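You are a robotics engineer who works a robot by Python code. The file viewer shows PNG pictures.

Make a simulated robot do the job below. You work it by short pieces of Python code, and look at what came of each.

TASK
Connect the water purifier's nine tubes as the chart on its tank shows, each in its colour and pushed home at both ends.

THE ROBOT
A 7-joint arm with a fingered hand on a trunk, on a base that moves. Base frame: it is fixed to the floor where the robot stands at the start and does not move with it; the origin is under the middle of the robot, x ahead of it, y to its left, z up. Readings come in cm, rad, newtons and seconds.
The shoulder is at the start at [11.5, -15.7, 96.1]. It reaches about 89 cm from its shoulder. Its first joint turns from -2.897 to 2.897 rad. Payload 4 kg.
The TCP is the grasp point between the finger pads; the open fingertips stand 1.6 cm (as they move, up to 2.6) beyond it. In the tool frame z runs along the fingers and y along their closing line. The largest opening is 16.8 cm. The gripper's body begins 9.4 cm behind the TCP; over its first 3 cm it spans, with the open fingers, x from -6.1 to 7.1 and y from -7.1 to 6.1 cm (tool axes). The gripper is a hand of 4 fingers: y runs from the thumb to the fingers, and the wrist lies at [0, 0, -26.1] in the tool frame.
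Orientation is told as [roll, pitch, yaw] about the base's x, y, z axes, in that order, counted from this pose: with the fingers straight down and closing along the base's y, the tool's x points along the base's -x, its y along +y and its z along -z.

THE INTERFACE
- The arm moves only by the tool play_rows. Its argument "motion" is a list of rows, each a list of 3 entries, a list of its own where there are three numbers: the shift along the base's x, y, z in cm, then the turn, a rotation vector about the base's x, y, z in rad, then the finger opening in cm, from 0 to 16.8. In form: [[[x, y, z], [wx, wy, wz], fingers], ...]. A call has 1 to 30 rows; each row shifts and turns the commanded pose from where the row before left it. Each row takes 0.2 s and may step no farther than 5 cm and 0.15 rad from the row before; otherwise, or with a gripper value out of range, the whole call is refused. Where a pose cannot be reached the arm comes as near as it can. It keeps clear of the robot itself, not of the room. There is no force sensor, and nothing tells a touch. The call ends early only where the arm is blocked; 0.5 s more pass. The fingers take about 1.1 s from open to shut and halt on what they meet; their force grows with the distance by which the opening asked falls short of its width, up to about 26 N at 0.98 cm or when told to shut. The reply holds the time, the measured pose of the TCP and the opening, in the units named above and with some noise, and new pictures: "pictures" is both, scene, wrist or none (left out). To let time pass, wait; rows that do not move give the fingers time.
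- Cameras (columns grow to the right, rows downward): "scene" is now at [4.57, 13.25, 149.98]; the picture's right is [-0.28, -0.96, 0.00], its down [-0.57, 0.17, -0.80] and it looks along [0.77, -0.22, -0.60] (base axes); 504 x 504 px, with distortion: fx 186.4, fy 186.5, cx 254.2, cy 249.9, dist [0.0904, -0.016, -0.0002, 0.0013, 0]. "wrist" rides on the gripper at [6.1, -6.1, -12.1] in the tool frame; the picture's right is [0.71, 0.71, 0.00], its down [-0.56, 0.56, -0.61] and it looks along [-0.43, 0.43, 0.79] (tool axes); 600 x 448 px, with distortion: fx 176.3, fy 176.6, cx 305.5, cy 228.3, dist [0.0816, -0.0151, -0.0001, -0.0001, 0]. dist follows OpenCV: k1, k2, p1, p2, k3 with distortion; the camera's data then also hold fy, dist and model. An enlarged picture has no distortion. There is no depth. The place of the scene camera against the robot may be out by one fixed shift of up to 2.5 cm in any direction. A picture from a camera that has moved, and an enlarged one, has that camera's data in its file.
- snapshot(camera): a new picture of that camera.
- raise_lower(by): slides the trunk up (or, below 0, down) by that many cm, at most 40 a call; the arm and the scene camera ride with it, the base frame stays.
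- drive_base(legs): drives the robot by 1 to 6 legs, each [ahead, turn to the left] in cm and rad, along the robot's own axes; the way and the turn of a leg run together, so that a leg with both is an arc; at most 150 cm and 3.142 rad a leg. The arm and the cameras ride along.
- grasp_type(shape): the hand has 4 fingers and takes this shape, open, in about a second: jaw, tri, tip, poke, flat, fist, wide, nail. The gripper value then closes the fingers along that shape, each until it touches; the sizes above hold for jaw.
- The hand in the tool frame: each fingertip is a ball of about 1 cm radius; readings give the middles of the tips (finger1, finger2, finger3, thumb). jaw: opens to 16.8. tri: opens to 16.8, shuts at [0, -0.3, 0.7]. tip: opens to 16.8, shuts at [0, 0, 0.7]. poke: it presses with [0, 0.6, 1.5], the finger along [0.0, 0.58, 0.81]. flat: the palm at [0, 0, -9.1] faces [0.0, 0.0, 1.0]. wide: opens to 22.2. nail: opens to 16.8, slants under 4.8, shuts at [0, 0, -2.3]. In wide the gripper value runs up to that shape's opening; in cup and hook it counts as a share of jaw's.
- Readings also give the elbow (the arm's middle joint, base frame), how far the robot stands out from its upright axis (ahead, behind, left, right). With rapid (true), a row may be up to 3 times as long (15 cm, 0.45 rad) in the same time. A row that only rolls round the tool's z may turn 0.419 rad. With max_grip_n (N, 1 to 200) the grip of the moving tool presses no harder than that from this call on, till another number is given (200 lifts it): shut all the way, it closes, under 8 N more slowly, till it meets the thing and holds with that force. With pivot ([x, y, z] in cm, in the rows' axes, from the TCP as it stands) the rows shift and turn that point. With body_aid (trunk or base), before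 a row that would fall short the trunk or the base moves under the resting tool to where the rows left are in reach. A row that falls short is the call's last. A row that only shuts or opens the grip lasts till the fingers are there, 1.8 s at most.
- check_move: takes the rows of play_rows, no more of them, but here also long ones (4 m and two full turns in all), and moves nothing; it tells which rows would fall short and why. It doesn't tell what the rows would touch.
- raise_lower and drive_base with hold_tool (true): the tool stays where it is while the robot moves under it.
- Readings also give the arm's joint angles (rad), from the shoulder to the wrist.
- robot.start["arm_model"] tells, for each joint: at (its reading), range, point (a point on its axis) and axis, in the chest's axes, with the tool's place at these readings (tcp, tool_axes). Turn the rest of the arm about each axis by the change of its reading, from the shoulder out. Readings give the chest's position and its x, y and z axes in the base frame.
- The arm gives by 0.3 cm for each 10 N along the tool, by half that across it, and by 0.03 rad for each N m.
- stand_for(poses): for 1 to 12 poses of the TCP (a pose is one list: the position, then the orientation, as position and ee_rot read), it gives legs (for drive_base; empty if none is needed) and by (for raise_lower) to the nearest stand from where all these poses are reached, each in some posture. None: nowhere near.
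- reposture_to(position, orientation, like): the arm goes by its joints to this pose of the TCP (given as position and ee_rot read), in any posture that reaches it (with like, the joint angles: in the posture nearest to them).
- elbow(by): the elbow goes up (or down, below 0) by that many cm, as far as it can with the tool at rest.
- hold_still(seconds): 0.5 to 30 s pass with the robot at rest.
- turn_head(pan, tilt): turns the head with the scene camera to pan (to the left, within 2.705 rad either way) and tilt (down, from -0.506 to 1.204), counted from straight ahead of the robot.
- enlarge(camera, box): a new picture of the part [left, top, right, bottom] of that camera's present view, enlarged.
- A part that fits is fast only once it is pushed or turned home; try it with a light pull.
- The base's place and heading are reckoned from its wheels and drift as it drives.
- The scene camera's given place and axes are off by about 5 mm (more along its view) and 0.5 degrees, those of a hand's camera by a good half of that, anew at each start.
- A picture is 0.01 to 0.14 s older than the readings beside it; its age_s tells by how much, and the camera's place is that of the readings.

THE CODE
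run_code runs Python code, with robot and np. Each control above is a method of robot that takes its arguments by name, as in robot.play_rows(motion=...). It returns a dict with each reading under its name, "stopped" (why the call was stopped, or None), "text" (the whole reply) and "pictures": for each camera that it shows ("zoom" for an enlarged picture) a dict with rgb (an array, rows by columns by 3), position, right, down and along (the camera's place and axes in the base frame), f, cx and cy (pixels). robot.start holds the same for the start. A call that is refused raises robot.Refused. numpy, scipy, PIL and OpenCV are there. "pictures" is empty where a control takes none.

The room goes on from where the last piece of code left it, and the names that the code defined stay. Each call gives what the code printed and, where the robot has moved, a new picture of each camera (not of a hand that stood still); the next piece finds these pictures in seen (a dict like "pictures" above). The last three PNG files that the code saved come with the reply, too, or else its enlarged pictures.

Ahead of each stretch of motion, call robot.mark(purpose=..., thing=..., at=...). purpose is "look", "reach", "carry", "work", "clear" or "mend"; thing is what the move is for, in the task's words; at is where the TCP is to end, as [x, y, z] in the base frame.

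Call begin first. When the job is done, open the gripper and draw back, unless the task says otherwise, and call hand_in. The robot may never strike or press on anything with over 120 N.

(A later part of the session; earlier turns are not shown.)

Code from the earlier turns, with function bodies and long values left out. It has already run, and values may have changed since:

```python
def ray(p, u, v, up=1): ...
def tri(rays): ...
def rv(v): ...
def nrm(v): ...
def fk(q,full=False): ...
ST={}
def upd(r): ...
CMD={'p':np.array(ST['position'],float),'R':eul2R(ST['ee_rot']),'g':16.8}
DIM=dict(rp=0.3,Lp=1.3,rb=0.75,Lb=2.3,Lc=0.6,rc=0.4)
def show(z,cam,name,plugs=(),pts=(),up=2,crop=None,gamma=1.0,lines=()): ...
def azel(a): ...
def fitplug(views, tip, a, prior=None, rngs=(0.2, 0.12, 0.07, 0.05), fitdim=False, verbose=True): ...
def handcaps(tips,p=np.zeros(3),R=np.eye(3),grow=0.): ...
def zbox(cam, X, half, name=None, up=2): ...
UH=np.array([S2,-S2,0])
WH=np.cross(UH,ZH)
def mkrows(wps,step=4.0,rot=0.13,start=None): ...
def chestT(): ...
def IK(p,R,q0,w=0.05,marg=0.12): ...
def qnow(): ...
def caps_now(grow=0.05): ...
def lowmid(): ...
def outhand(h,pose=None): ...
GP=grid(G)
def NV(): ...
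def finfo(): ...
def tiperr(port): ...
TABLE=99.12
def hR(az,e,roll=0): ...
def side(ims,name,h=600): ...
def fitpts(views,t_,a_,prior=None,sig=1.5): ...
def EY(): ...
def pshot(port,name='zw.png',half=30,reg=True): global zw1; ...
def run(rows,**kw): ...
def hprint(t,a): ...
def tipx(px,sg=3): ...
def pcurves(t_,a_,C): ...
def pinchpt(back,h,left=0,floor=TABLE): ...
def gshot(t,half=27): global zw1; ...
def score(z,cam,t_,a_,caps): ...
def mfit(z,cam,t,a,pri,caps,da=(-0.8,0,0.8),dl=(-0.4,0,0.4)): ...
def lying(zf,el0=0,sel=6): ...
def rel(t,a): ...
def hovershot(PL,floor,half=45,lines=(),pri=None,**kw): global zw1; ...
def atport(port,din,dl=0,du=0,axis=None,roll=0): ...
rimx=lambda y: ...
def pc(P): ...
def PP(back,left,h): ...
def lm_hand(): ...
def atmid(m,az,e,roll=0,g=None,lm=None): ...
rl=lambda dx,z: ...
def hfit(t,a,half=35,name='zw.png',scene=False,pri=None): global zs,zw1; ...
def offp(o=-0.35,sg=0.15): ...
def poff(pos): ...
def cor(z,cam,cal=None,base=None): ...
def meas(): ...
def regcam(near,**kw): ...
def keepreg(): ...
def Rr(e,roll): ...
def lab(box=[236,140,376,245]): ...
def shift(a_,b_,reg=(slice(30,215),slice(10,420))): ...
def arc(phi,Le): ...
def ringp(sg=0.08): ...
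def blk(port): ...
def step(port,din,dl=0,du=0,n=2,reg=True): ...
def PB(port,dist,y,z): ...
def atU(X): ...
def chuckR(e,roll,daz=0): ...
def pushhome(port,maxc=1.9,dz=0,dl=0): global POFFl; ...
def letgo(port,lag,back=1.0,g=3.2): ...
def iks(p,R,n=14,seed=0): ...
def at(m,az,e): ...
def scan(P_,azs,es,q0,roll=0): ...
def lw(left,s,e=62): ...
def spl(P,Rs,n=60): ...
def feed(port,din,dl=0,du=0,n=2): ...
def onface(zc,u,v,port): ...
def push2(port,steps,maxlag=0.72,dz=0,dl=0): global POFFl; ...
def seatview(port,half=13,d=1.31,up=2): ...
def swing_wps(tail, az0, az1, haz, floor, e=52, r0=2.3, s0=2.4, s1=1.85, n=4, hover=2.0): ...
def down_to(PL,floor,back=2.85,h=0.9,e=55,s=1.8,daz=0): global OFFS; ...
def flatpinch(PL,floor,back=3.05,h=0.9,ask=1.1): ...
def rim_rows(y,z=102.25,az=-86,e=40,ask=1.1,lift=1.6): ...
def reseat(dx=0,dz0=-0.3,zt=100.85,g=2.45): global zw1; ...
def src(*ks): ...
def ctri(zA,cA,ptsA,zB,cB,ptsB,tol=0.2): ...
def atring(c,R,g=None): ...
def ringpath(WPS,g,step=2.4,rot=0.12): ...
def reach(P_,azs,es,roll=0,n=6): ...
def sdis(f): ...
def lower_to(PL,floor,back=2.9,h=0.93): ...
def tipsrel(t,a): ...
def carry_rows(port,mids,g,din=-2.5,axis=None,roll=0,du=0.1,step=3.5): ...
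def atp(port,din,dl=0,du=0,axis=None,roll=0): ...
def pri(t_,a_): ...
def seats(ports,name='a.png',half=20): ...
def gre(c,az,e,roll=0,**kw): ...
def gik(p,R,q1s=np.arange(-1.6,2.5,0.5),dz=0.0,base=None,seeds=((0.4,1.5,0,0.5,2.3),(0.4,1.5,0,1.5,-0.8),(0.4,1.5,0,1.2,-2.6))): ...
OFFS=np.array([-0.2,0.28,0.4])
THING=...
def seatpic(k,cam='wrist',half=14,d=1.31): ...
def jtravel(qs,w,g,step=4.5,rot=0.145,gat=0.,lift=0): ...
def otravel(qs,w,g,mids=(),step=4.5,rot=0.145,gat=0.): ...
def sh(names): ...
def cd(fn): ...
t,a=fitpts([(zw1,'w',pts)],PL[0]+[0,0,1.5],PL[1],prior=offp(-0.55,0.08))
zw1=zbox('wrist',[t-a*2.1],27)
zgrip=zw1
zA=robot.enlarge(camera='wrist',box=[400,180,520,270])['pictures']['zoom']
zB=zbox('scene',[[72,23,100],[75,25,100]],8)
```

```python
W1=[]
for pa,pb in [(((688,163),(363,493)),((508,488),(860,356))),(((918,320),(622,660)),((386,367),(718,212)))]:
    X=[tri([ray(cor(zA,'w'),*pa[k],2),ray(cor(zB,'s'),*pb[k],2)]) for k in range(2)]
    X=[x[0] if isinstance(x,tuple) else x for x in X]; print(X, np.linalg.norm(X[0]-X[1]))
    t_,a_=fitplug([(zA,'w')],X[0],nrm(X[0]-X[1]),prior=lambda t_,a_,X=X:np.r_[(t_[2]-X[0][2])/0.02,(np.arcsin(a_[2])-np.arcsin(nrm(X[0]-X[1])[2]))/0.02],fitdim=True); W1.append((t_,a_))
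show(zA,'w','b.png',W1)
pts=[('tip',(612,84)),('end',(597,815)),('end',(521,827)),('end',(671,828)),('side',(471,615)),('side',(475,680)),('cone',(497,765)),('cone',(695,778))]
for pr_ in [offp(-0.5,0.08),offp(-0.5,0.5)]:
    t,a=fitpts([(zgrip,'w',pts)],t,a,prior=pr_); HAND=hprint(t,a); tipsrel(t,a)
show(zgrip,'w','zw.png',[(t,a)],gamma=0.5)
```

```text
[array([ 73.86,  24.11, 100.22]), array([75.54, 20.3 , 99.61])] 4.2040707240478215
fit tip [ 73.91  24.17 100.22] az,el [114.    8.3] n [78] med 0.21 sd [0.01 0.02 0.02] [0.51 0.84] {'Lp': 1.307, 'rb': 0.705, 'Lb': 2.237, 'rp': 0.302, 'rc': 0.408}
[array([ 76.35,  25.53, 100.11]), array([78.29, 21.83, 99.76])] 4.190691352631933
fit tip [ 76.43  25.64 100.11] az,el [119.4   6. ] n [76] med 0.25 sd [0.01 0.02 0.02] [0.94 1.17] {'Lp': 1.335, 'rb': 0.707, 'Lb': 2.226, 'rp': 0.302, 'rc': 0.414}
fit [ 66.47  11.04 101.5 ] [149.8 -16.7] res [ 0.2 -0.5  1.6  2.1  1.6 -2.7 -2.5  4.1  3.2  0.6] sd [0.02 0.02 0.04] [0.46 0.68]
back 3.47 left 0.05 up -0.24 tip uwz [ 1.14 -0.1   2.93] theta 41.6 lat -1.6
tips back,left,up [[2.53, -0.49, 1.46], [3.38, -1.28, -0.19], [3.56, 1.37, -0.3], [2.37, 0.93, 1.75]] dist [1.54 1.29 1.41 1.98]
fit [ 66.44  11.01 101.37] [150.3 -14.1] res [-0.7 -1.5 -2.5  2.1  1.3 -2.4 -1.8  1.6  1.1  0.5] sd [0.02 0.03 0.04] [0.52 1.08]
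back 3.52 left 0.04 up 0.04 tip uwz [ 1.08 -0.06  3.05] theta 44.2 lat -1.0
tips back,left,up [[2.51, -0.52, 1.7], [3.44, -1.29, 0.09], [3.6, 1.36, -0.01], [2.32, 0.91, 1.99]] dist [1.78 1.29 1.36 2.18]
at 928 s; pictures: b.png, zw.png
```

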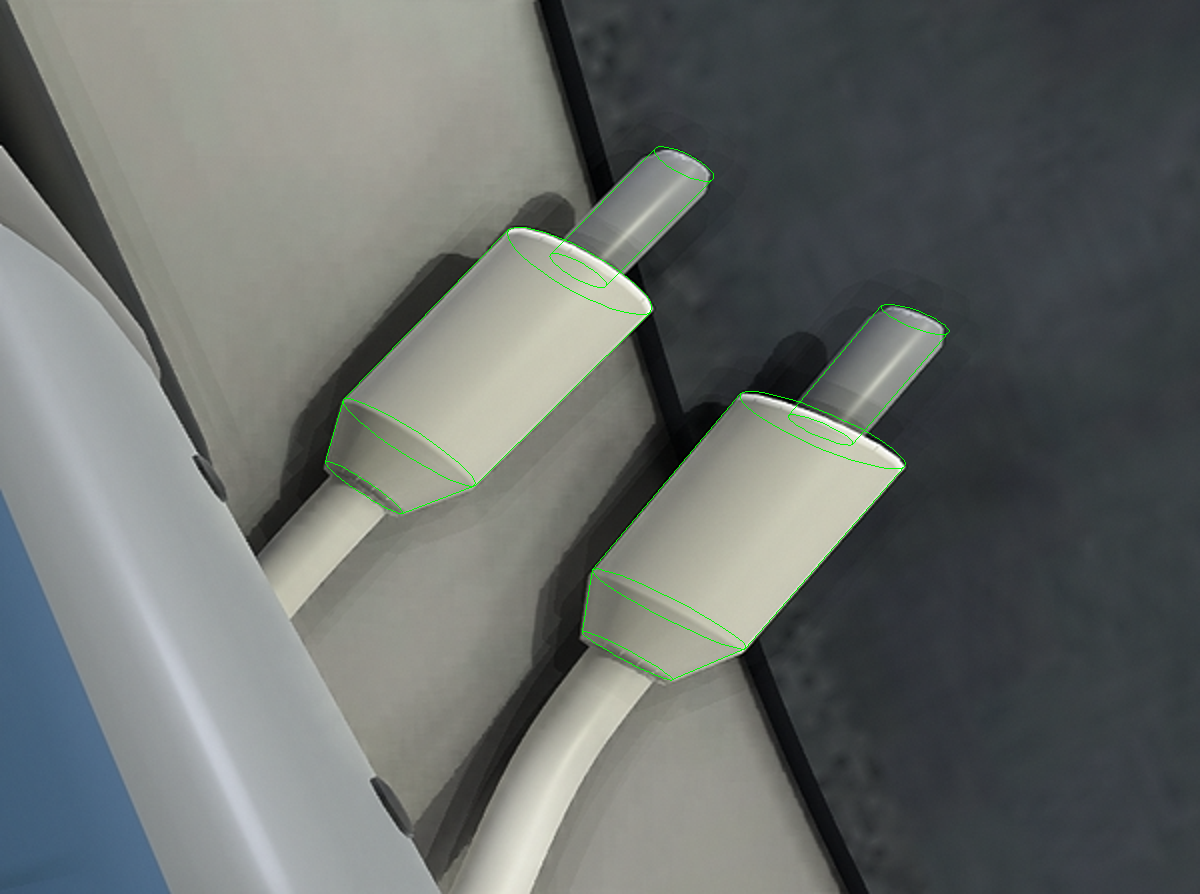

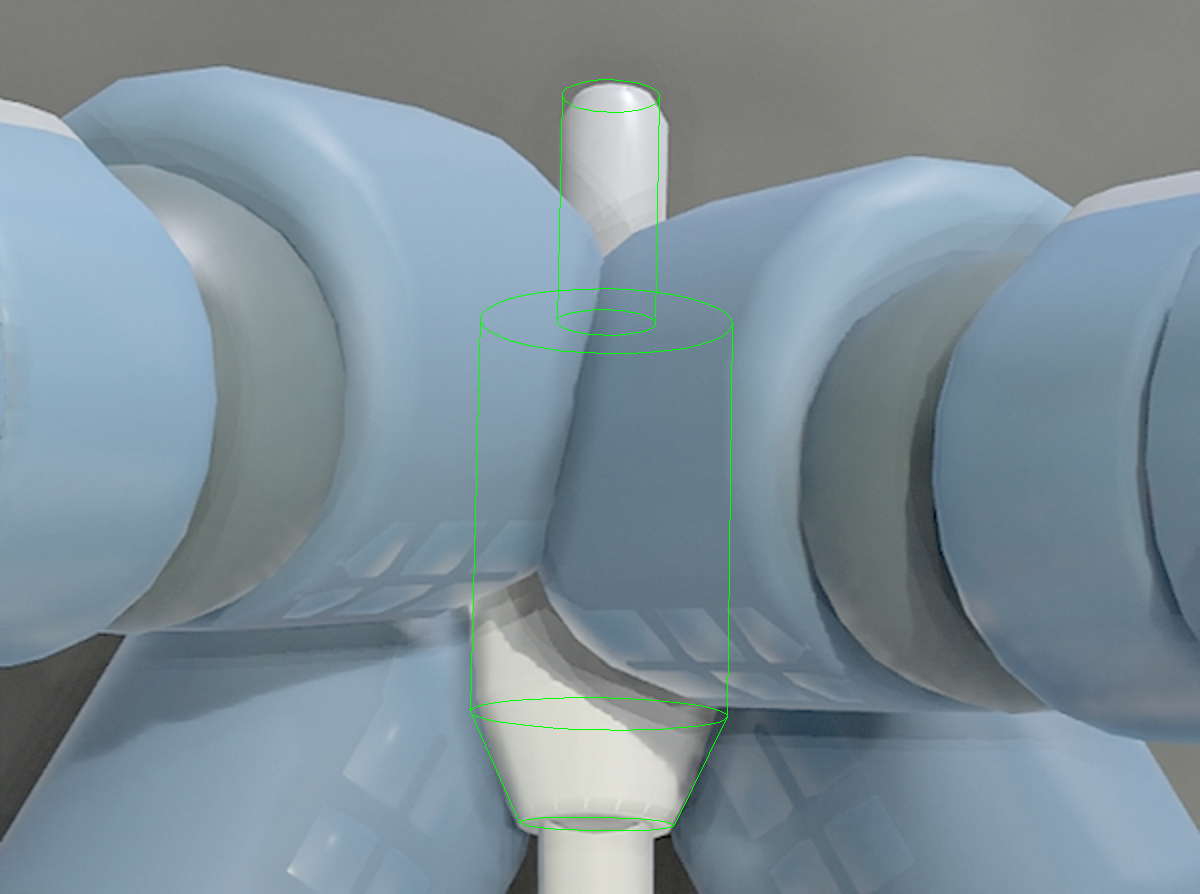

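```python
th=np.radians(42.5)
HAND=(UH*1.11+WH*(-0.1)+np.array([0,0,2.98]), nrm(UH*np.sin(th)+WH*np.radians(-1.5)+np.array([0,0,np.cos(th)])))
print(hprint(*outhand(HAND)))
for P_,az,e in [([84,22,140],30,48),([88,30,138],40,45),([90,33,137],45,45),([90,33,137],60,45),([86,26,128],40,45),([86,15,118],20,45)]:
    print(P_,az,e,gre(np.array(P_,float),az,e))
w=(np.array([85,24,141.]),hR(35,48),None)
q1,er=IK(w[0],w[1],[0.2,0.2,0.4,1.2,0,0.6,-0.4]); print(q1,er)
```

```text
back 3.49 left 0.05 up -0.13 tip uwz [ 1.11 -0.1   2.98] theta 42.5 lat -1.5
(array([ 0.86, -0.71,  2.98]), array([ 0.5 , -0.46,  0.74]))
[84, 22, 140] 30 48 x
[88, 30, 138] 40 45 x
[90, 33, 137] 45 45 x
[90, 33, 137] 60 45 x
[86, 26, 128] 40 45 0.14 [-0.1, -0.1, 0.5, 0.7, -0.9, 1.1, 2.9] n1
[86, 15, 118] 20 45 0.71 [-0.6, 0.7, 0.1, 1.6, -0.4, 0.7, 2.3] n6
[-0.08 -0.38  0.51  0.19  0.23  1.56  2.04] 4.33
at 931 s; pictures: none, as the robot has not moved
```

```python
print(chestT()[0], fk(qnow(),True)[2][2])
for P_,az,e in [([84,22,138],30,30),([84,22,138],30,15),([88,32,136],40,25),([88,32,136],40,10),([88,32,134],55,15),([90,34,134],45,10),([86,26,128],40,25),([86,15,118],20,35)]:
    print(P_,az,e,gre(np.array(P_,float),az,e))
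```

```text
[ 14.12   0.04 110.58] [18.96 10.37  0.01]
[84, 22, 138] 30 30 0.65 [0.4, -0.9, 0.2, 0.9, 0.0, 1.0, 2.4] n5
[84, 22, 138] 30 15 0.68 [0.9, -1.5, 0.3, 1.0, 0.1, 0.5, 2.3] n6
[88, 32, 136] 40 25 0.49 [-0.1, -0.2, 0.3, 0.9, -0.5, 0.7, 2.5] n6
[88, 32, 136] 40 10 0.64 [-0.1, -0.2, 0.1, 1.4, -0.4, 0.2, 2.4] n7
[88, 32, 134] 55 15 0.54 [-0.1, 0.0, 0.4, 1.1, -0.9, 0.3, 2.5] n5
[90, 34, 134] 45 10 0.65 [-0.1, -0.2, 0.2, 1.3, -0.5, 0.2, 2.4] n6
[86, 26, 128] 40 25 0.67 [-0.1, -0.0, 0.0, 1.6, -0.5, 0.4, 2.3] n7
[86, 15, 118] 20 35 0.77 [-1.1, 1.4, 0.3, 1.5, -0.6, 0.5, 2.2] n10
at 931 s; pictures: none, as the robot has not moved
```

```python
w=(np.array([86,27,141.]),hR(32,20),None)
qs=[[-0.35,0.35,0.65,1.15,0.45,1.85,-0.85],[-0.2,0.2,0.5,1.25,0,1.4,-0.3],[-0.2,0.0,0.35,1.1,-0.1,1.2,1.2],[-0.1,-0.2,0.2,1.0,-0.3,0.6,2.4]]
rows,ok=otravel(qs,w,0.7,mids=[(0.2,[72,8,114]),(0.45,[75,7,126]),(0.7,[77,8,135]),(0.88,[80,14,141])],step=4.0,rot=0.145)
print(ok,len(rows))
p,R=CMD['p'].copy(),CMD['R'].copy()
for k,(d,r_,g) in enumerate(rows):
    p=p+d;R=rv(r_)@R
    if k%3==0: print(k,p.round(1),'hand az,el',np.degrees(azel(R[:,2])).round(0),'plug',np.degrees(azel(R@HAND[1])).round(0),g)
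```

```text
q1 [-0.1  -0.22  0.08  1.12 -0.28  0.7   2.46] 0.0 [[68.9, 9.4, 102.9], [69.9, 8.9, 106.6], [72.2, 7.9, 114.6], [73.7, 7.3, 120.6], [75.1, 7.0, 126.2], [76.1, 7.2, 130.7], [77.0, 8.1, 135.3], [79.0, 11.8, 140.4], [86.0, 27.0, 141.0]]
lowest [100.4, 104.1, 112.9, 118.6, 124.0, 128.2, 132.2, 137.1, 137.3]
24 rows: every row is in reach
True 24
0 [ 69.6   9.1 105.3] hand az,el [162. -60.] plug [157. -18.] 0.7
3 [ 71.6   8.2 112.5] hand az,el [178. -83.] plug [157. -41.] 0.7
6 [ 73.4   7.4 119.4] hand az,el [ 12. -83.] plug [129. -51.] 0.7
9 [ 74.8   7.  125.3] hand az,el [ 12. -74.] plug [ 95. -48.] 0.7
12 [ 76.    7.2 130.1] hand az,el [ 15. -66.] plug [ 70. -37.] 0.7
15 [ 76.9   7.9 134.7] hand az,el [ 20. -55.] plug [ 53. -21.] 0.7
18 [ 78.4  10.6 139.7] hand az,el [ 25. -41.] plug [42. -2.] 0.7
21 [ 82.7  19.9 141.3] hand az,el [ 29. -27.] plug [34. 15.] 0.7
at 933 s; pictures: scene, wrist
```

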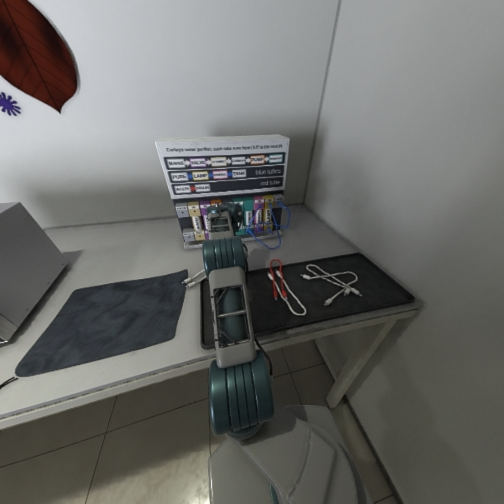

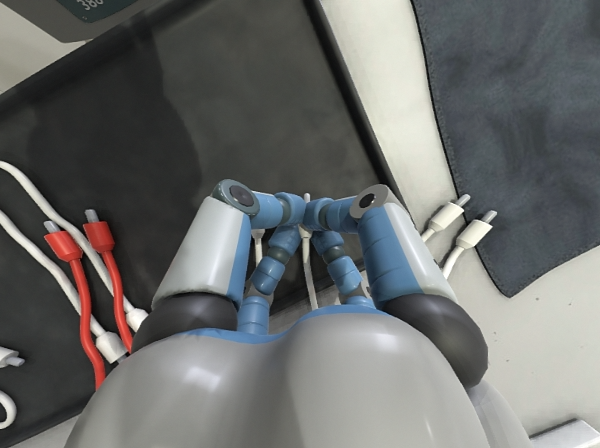

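```python
def ease(rows,n=2):
    # slow the last n rows down
    out=rows[:-n]
    for k,(d,r_,g) in enumerate(rows[-n:]):
        fr=[0.55,0.45] if k<n-1 else [0.45,0.35,0.2]
        out+=[[(np.array(d)*f_).tolist(),(np.array(r_)*f_).tolist(),g] for f_ in fr]
    return out
robot.mark(purpose='carry',thing=THING,at=w[0].tolist())
r=run(ease(rows),max_grip_n=14); finfo(); print(qnow())
```

```text
t 939.1 stop None cmd [ 86.  27. 141.] read-cmd [-0.36  0.42  0.32] g 1.97 q [ 0.55 -1.22  0.69  0.15  0.22  1.07  2.2 ]
   err [-0.26  0.42  0.42] [-0.    0.01  0.01]
g 1.97 tips(u,w,z): cam side [ 0.48 -0.45  0.15] [0.86 0.83 0.27] far side [-1.2  -1.21  0.66] [-1.26  1.36  0.58] z world [141.79 140.04 140.01 142.1 ]
[ 0.55 -1.22  0.69  0.15  0.22  1.07  2.2 ]
at 939 s; pictures: scene, wrist
```

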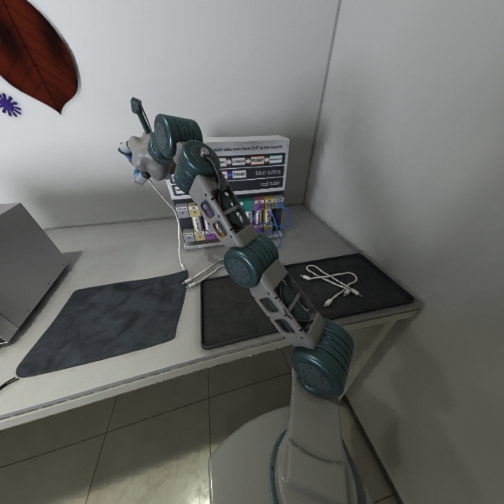

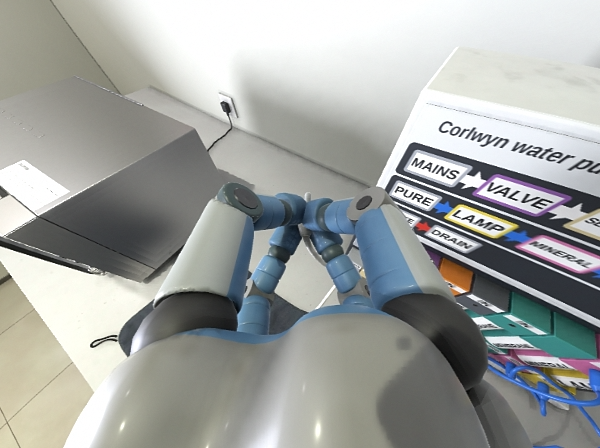

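```python
zw1=zbox('wrist',[lowmid()],40); show(zw1,'w','zw.png',gamma=0.6)
zs=robot.enlarge(camera='scene',box=[70,100,270,300])['pictures']['zoom']; show(zs,'s','a.png',gamma=0.7)
```

```text
at 942 s; pictures: zw.png, a.png
```

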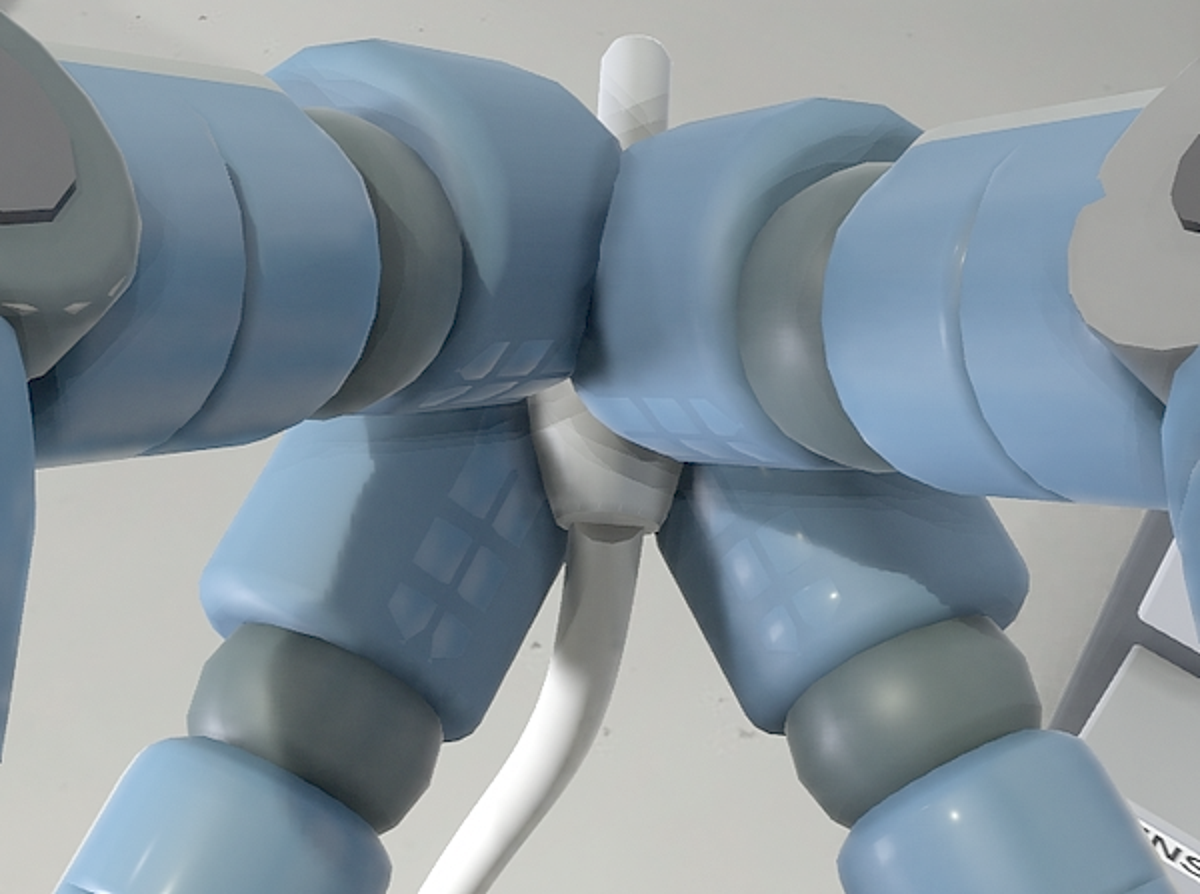

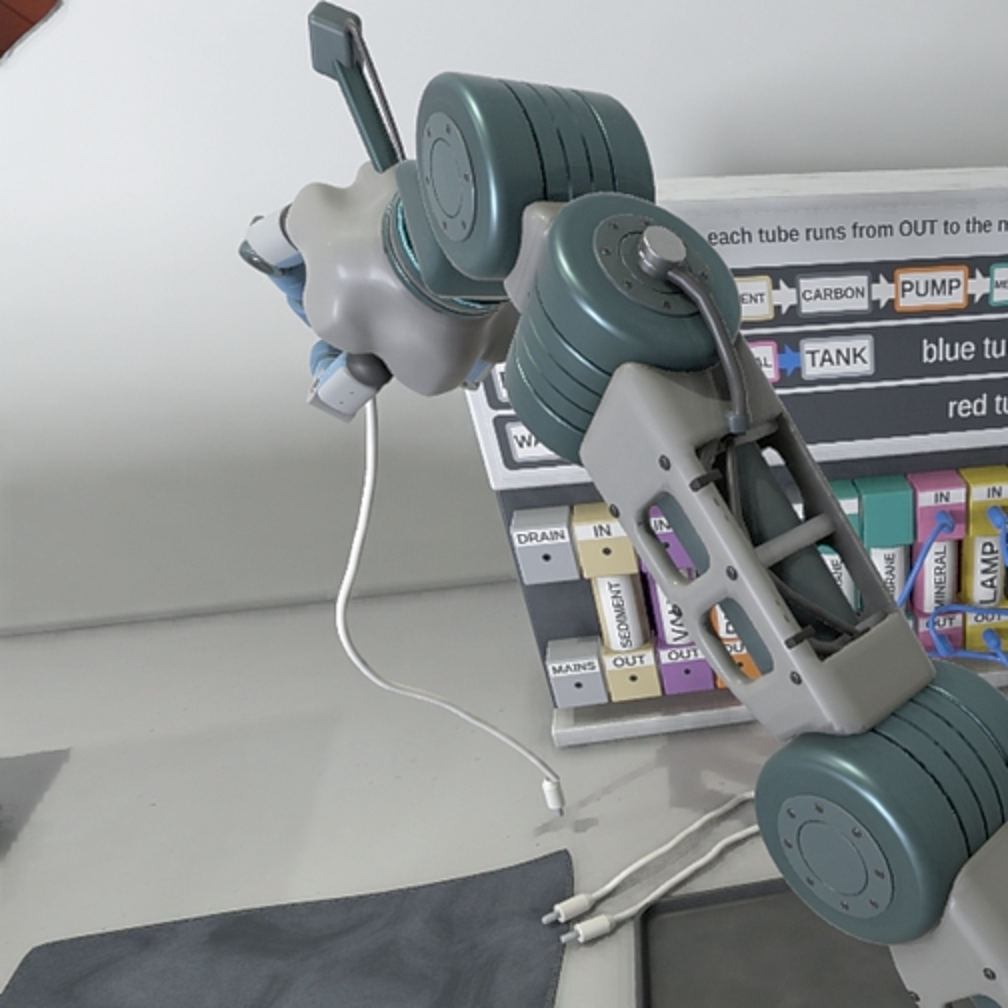

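```python
pts=[('tip',(635,36)),('end',(607,521)),('end',(555,523)),('end',(658,532)),('side',(529,402)),('cone',(541,470)),('cone',(672,495))]
t,a=outhand(HAND)
for pr_ in [offp(-0.5,0.5),offp(-0.45,0.12)]:
    t,a=fitpts([(zw1,'w',pts)],t,a,prior=pr_); HAND=hprint(t,a); tipsrel(t,a)
show(zw1,'w','zw.png',[(t,a)],gamma=0.5)
zs=zbox('scene',[[85,27,102]],22); show(zs,'s','a.png',gamma=0.8,pts=[[85,27,TABLE],[90,30,TABLE],[85,32,TABLE]])
```

```text
fit [ 88.83  29.13 141.19] [28.  24.8] res [-0.  -0.1 -1.  -1.9  1.1 -3.2  2.5  1.8  0.3] sd [0.06 0.18 0.08] [3.35 1.5 ]
back 3.55 left 0.03 up 0.39 tip uwz [ 1.01 -0.23  3.39] theta 45.2 lat -4.2
tips back,left,up [[2.64, -0.49, 1.91], [3.41, -1.25, 0.34], [3.7, 1.3, 0.44], [2.38, 0.81, 2.13]] dist [1.97 1.29 1.37 2.28]
fit [ 88.72  28.93 141.48] [26.2 22.5] res [ 0.7  1.1 -1.9 -0.5  1.1 -3.4  4.3  2.9  0.7] sd [0.03 0.06 0.1 ] [0.75 1.23]
back 3.51 left 0.06 up -0.10 tip uwz [ 1.22 -0.34  3.1 ] theta 43.0 lat -5.9
tips back,left,up [[2.64, -0.45, 1.45], [3.33, -1.21, -0.16], [3.69, 1.33, -0.04], [2.43, 0.85, 1.7]] dist [1.52 1.22 1.33 1.9 ]
at 947 s; pictures: zw.png, a.png
```

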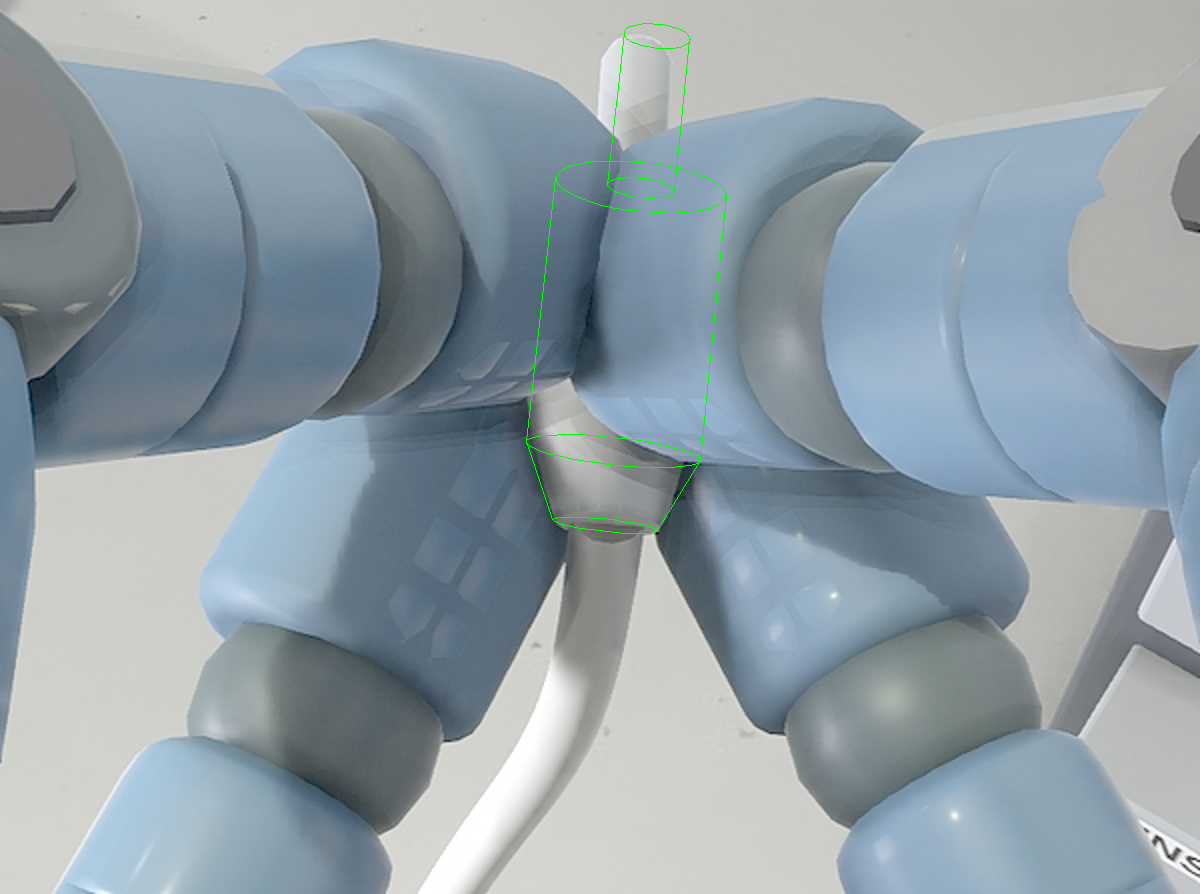

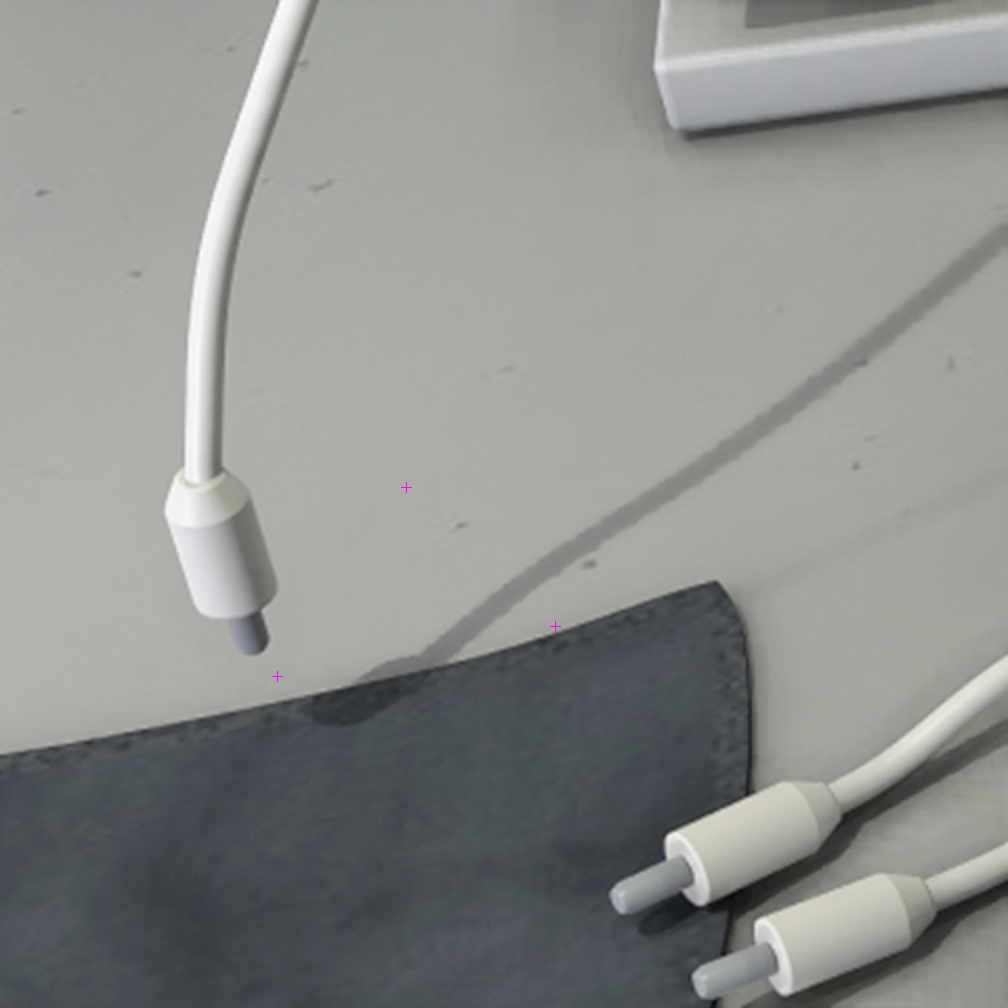

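```python
pts+=[('pin',(600,75)),('pin',(670,80)),('pin',(598,110)),('pin',(668,115))]
DIM['rp']=0.3
t,a=fitpts([(zw1,'w',pts)],t,a,prior=offp(-0.45,0.12)); HAND=hprint(t,a); DIM['rp']=0.275
for P_,az in [([89,28,101],65),([89,28,101],80),([91,30,101],60),([90,26,101],88)]: print(P_,az,gre(np.array(P_,float),az,42))
upd(robot.hold_still(seconds=4))
ims=[]
for k in range(4):
    zs=robot.enlarge(camera='scene',box=[140,220,220,300])['pictures']['zoom']; ims.append(show(zs,'s','x.png',gamma=0.8,pts=[[85,27,TABLE],[90,30,TABLE],[85,32,TABLE]],up=1))
side(ims,'a.png',h=504)
```

```text
fit [ 88.73  29.12 141.28] [28.9 21.2] res [ 0.7  1.5 -0.  -1.3 -0.4 -4.3  3.6 -0.2  0.6 -0.4  0.6  4.2  0.5] sd [0.03 0.02 0.04] [0.19 1.01]
back 3.52 left 0.04 up 0.05 tip uwz [ 1.07 -0.18  3.28] theta 41.7 lat -3.4
[89, 28, 101] 65 0.78 [0.4, -0.6, 0.8, 1.1, -0.7, 0.4, 2.0] n6
[89, 28, 101] 80 0.18 [-0.1, 0.1, 1.2, 0.5, -1.3, 0.7, 2.2] n2
[91, 30, 101] 60 0.88 [0.4, -0.7, 0.9, 1.0, -0.6, 0.5, 2.1] n6
[90, 26, 101] 88 x
at 957 s; pictures: scene, wrist, x.png
```

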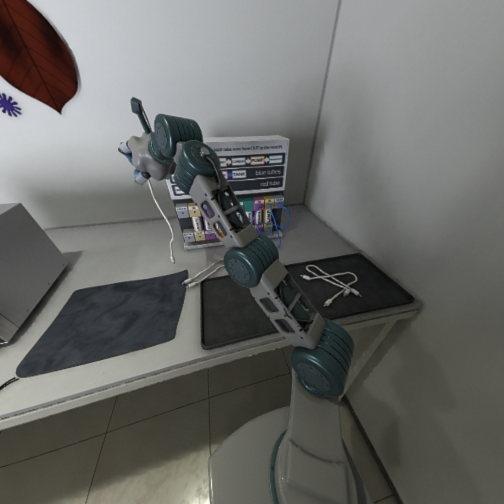

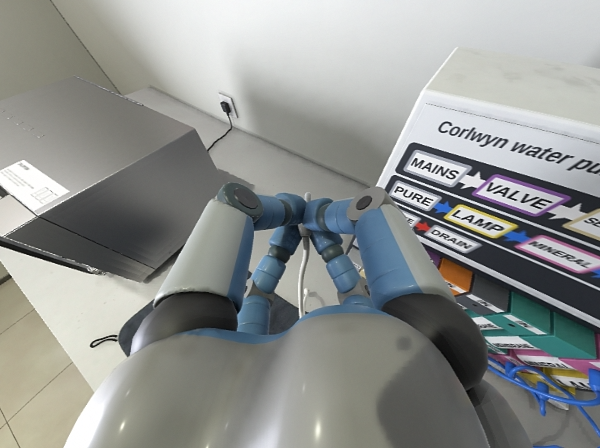

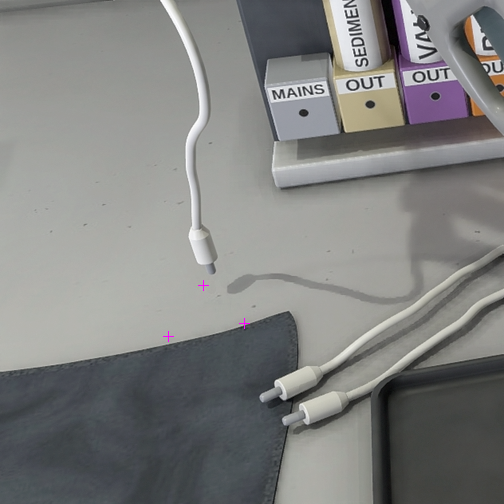

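```python
ims=[]
for k in range(3):
    zs=robot.enlarge(camera='scene',box=[140,220,220,300])['pictures']['zoom']; zq=robot.enlarge(camera='wrist',box=[260,250,360,325])['pictures']['zoom']
    ims.append(show(zs,'s','a.png',gamma=0.8,pts=[[85,27,TABLE],[90,30,TABLE],[85,32,TABLE]],up=1))
side(ims,'a.png',h=504); show(zq,'w','b.png',gamma=0.8)
```

```text
at 959 s; pictures: a.png, b.png
```

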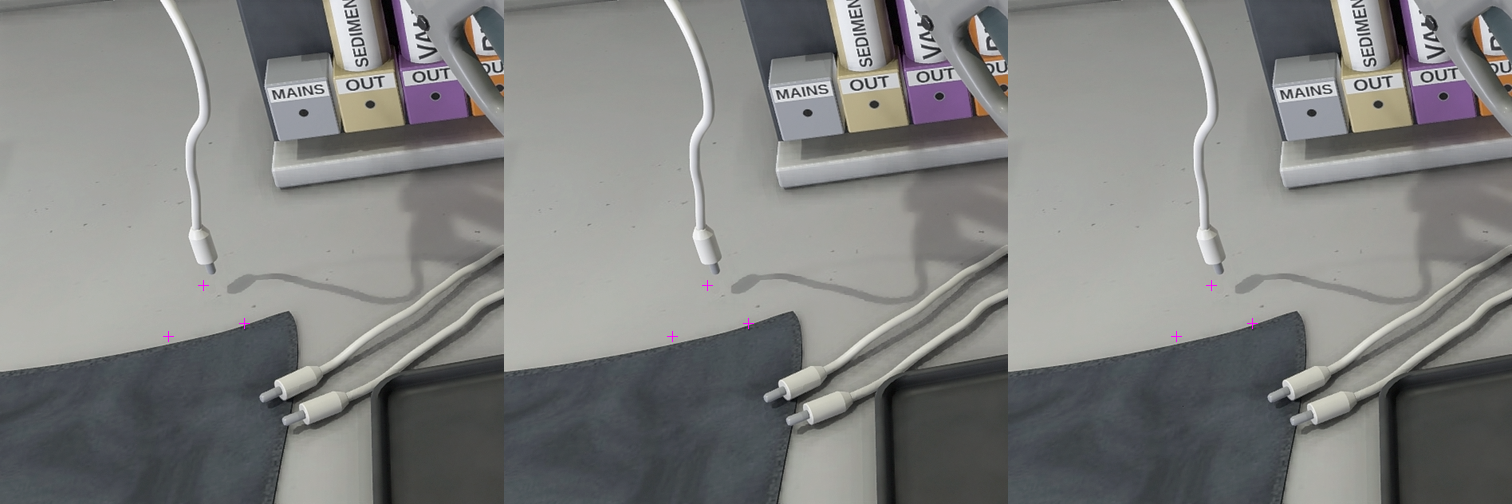

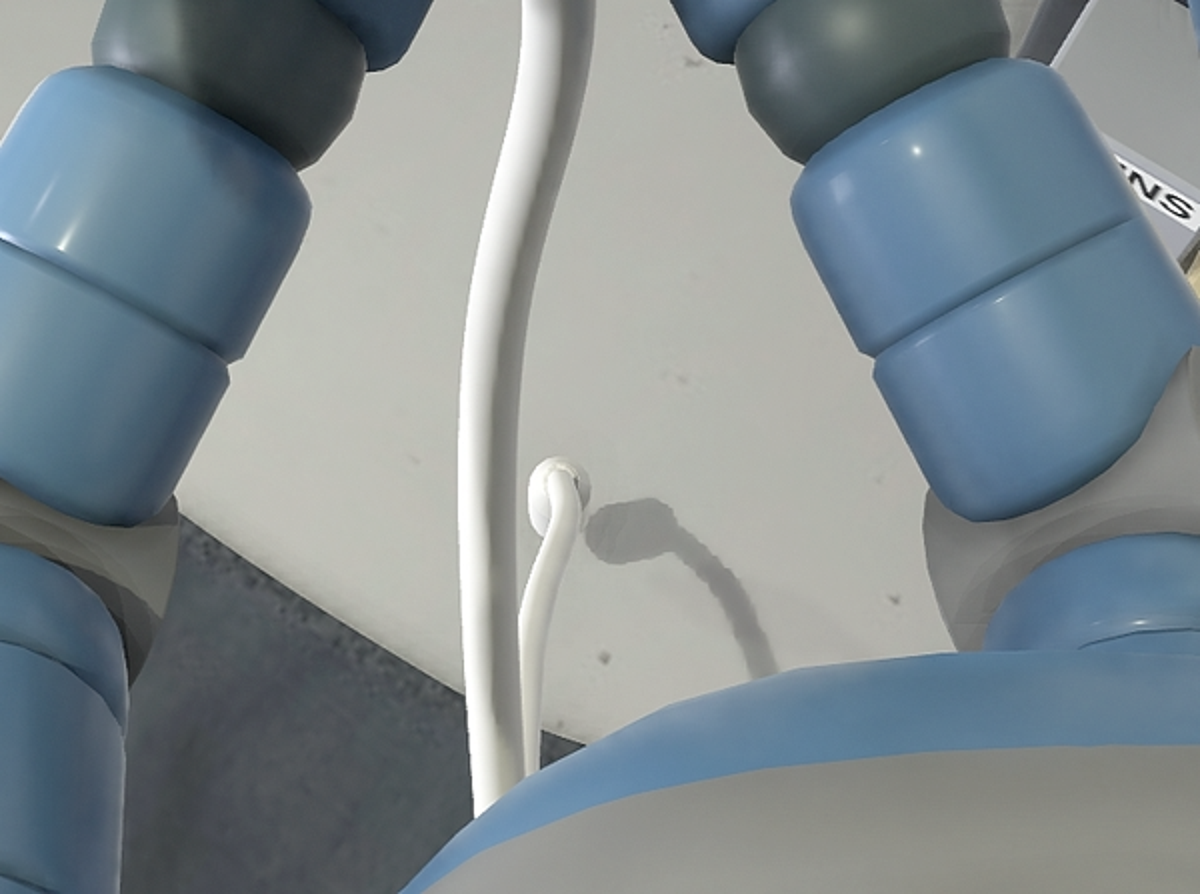

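```python
Xe=tri([ray(cor(zs,'s'),198,229),ray(cor(zq,'w'),564,476,2)]); print(Xe)
Xb=tri([ray(cor(zs,'s'),207,259),ray(cor(zq,'w'),556,512,2)]); print(Xb)
print(meas()[0], outhand(HAND))
```

```text
(array([ 88.41,  28.73, 105.29]), [0.02, 0.02])
(array([ 88.12,  28.73, 102.84]), [0.02, 0.02])
[ 85.73  27.42 141.42] (array([ 88.73,  29.12, 141.28]), array([0.82, 0.45, 0.36]))
at 961 s; pictures: none, as the robot has not moved
```

```python
port='B4'
print(type(caps_now()),len(caps_now()),caps_now()[0])
def frontgap(pose):
    p_,R_=pose[0]+OFFS,pose[1]; c=handcaps(ST['fingertips'],p_,R_,0.0); o=[]
    for A,B,r_ in c:
        for X in (A,B): o.append((round(float(-(X-GP[port])@NV()-r_),2),round(float(X[2]),1)))
    cam=p_+R_@np.array([6.1,-6.1,-12.1]); print(sorted(set(o))[:5],'cam gap',(-(cam-GP[port])@NV()).round(1),cam[2].round(1))
def tilt(deg): return nrm(NV()+np.array([0,0,np.tan(np.radians(deg))]))
for d_ in (0,4,8): frontgap(atport(port,0.9,axis=tilt(d_)))
zq=robot.snapshot(camera='wrist')['pictures']['wrist']; show(zq,'w','b.png',gamma=0.8,lines=[[GP['T0']+[0,0,z_]+EY()*y_ for y_ in np.linspace(3,-30,10)] for z_ in (0,4,8)]+[[GP['T0']+[0,0,z_]+EY()*3 for z_ in np.linspace(-13,25,10)]])
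```

```text
<class 'list'> 16 (array([ 86.24,  27.21, 141.82]), array([ 86.06,  26.06, 143.03]), 1.1300000000000001)
[(0.46, 108.0), (0.72, 107.8), (0.86, 109.4), (0.94, 109.1), (1.02, 109.4)] cam gap 5.6 122.0
[(0.59, 107.9), (0.83, 107.6), (1.09, 109.2), (1.14, 108.9), (1.25, 109.2)] cam gap 6.6 121.5
[(0.7, 107.7), (0.92, 107.4), (1.29, 109.0), (1.33, 108.7), (1.37, 105.7)] cam gap 7.7 120.9
at 964 s; pictures: b.png
```

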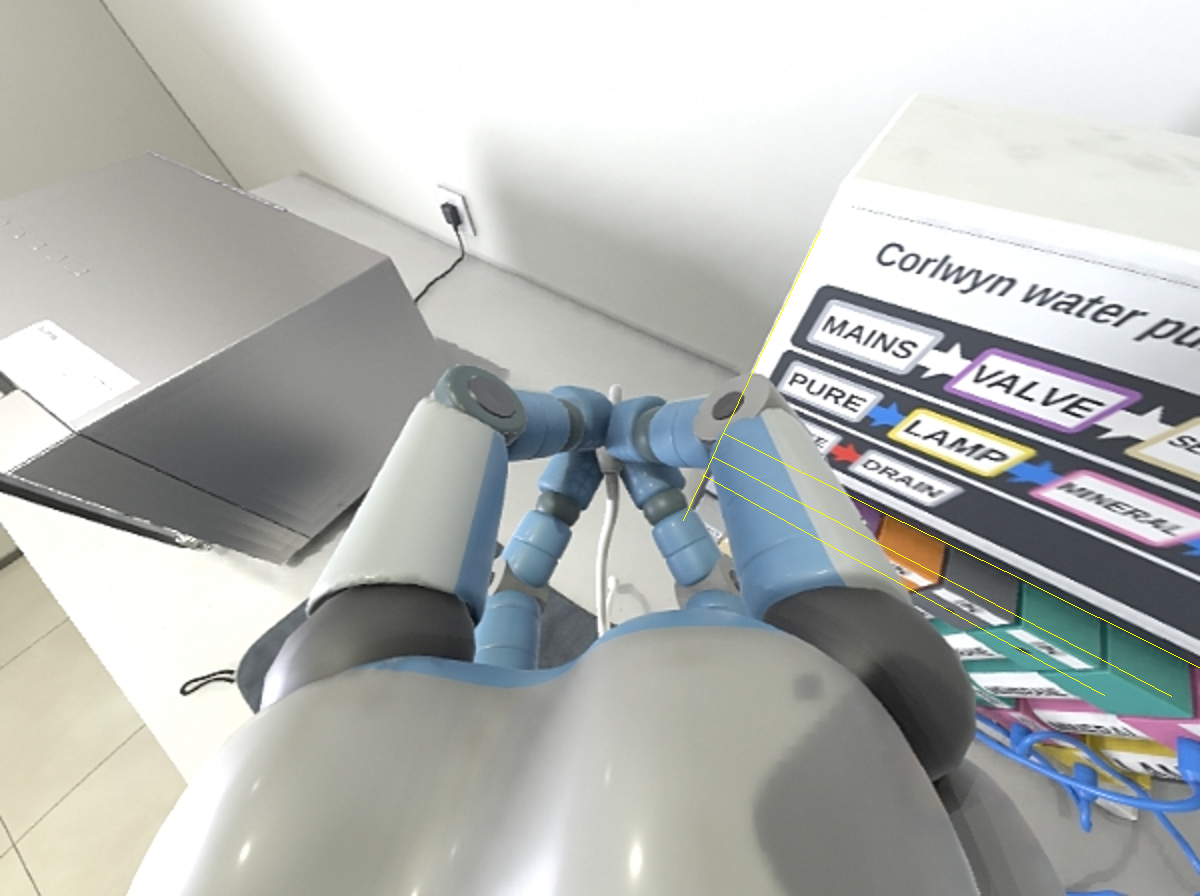

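```python
OFFS=np.array([-0.2,0.3,0.45])
mids=[([88.6,29.3,139.2],30,22),([86,25.5,133],25,26),([83,18,124],15,32),([84,10,116],5,37),([88,4,110],-1,40)]
rows,ok,w=carry_rows(port,mids,0.7,din=-4,axis=tilt(2),step=2.4); print(ok,w[0])
if ok:
    robot.mark(purpose='carry',thing=THING,at=w[0].tolist())
    r=run(ease(rows,1),max_grip_n=14); finfo()
    pshot(port)
    zs=zbox('scene',[[75,30,100],[100,0,106]],20); show(zs,'s','a.png',gamma=0.8)
```

```text
22 rows: every row is in reach
True [ 92.53   1.55 107.07]
t 971.0 stop None cmd [ 92.53   1.55 107.07] read-cmd [-0.33  0.32  0.65] g 1.99 q [ 1.45 -1.8   1.02  0.56  0.28  0.68  2.44]
   err [-0.37  0.24  0.29] [0.01 0.01 0.01]
g 1.99 tips(u,w,z): cam side [ 0.48 -0.45  0.15] [0.86 0.83 0.27] far side [-1.2  -1.21  0.66] [-1.26  1.26  0.62] z world [107.61 105.95 106.07 107.89]
reg ['B4', 'B5', 'B3', 'B2', 'B1', 'B0'] [0.03 0.07 0.09] sd [0.02 0.01 0.02] rms 0.62
tip-port [-4.14  0.04  0.01]
at 974 s; pictures: scene, wrist, zw.png, a.png
```

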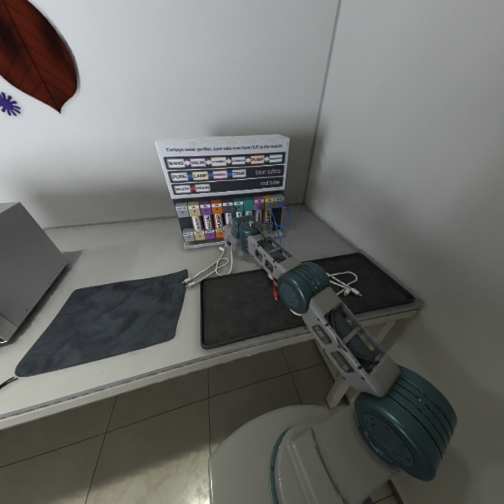

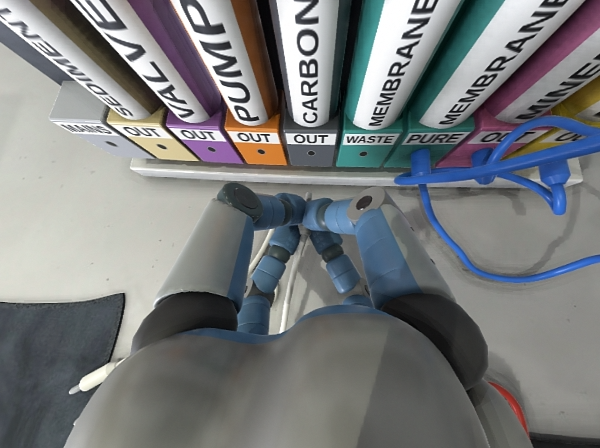

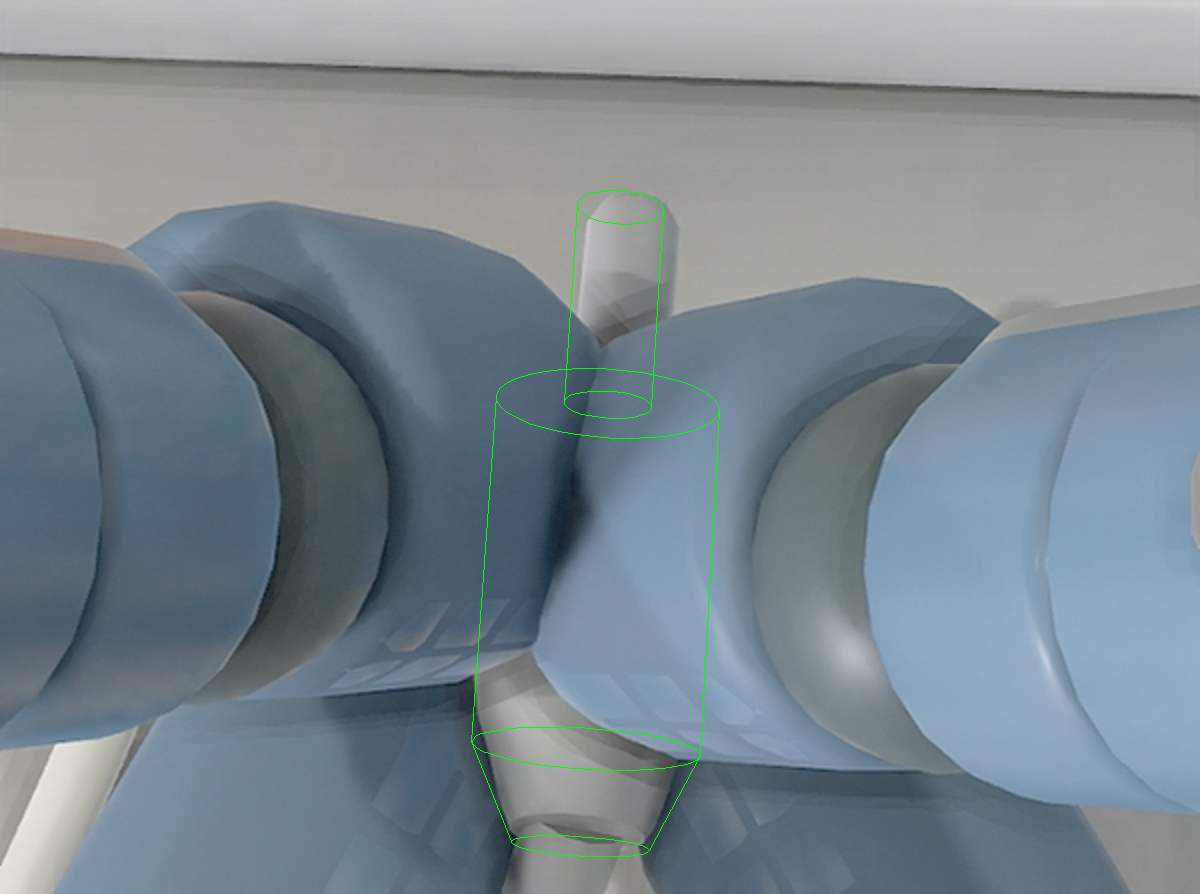

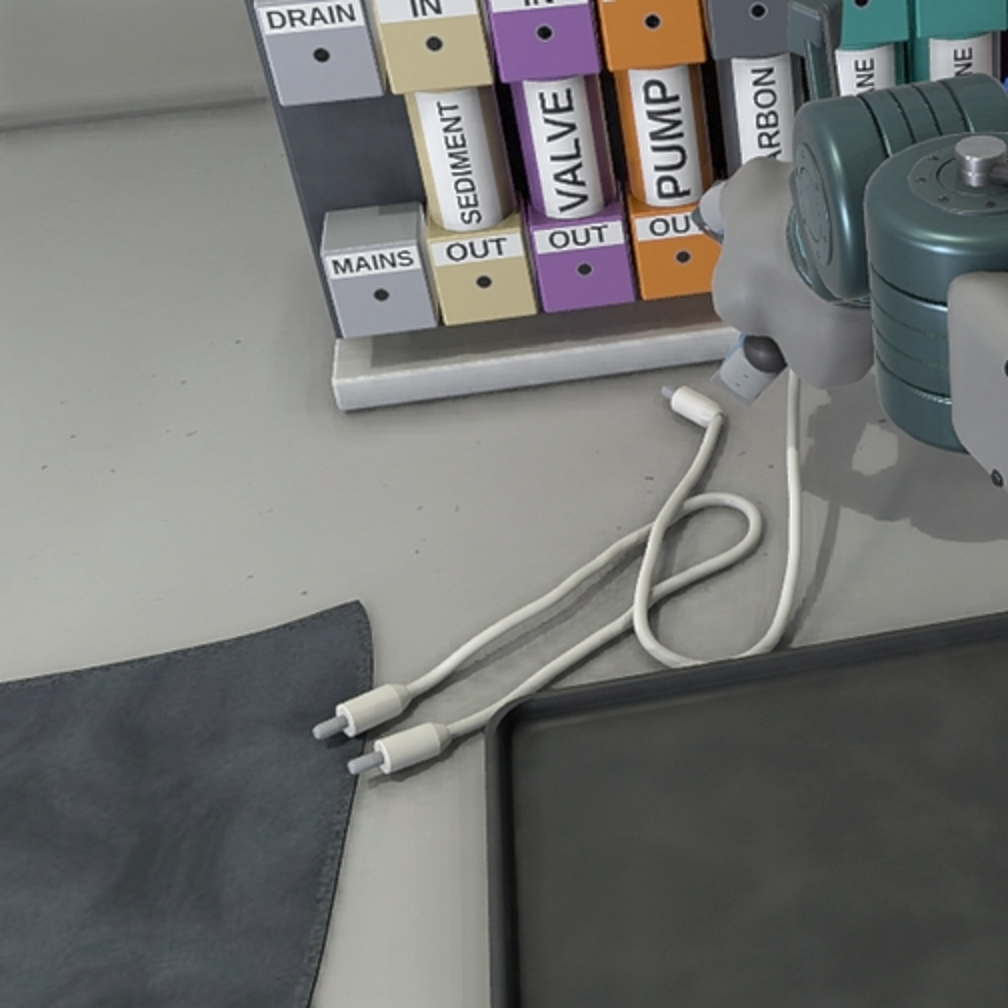

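```python
def hfit2(pts,o=-0.35,sg=0.15):
    global HAND
    DIM['rp']=0.3; t,a=fitpts([(zw1,'w',pts)],*outhand(HAND),prior=offp(o,sg)); DIM['rp']=0.275; HAND=hprint(t,a); return t,a
hfit2([('tip',(628,191)),('pin',(584,240)),('pin',(577,300)),('pin',(679,240)),('pin',(673,300)),('end',(510,838)),('end',(643,847)),('side',(475,690)),('cone',(665,800))],-0.35,0.15)
print(tiperr(port))
OFFS=meas()[0]-CMD['p']; dR=meas()[1]@CMD['R'].T
w=atp(port,-0.5,axis=tilt(2)); print(w[0]-CMD['p'])
robot.mark(purpose='carry',thing=THING,at=w[0].tolist())
run(ease(mkrows([(w[0],w[1],0.7,1.5)]),1),max_grip_n=14); pshot(port)
```

```text
fit [ 95.44   1.77 106.17] [-3.6  2.6] res [ 0.1 -0.4  0.4 -0.4 -0.   2.7  0.2 -0.5  3.5  3.  -0.4] sd [0.02 0.01 0.06] [0.17 1.4 ]
back 3.54 left -0.03 up 0.10 tip uwz [ 1.1  -0.27  3.29] theta 42.8 lat -5.2
[-4.1  -0.04  0.02]
[ 3.61 -0.2   0.02]
t 977.9 stop None cmd [ 96.15   1.34 107.09] read-cmd [-0.41  0.42  0.4 ] g 1.99 q [ 1.26 -1.56  1.04  0.51  0.19  0.72  2.46]
   err [-0.26  0.41  0.32] [0.01 0.   0.01]
reg ['B3', 'B1', 'B0'] [-0.01  0.    0.04] sd [0.03 0.03 0.04] rms 0.31
tip-port [-0.44  0.09 -0.02]
at 980 s; pictures: scene, wrist, zw.png
```

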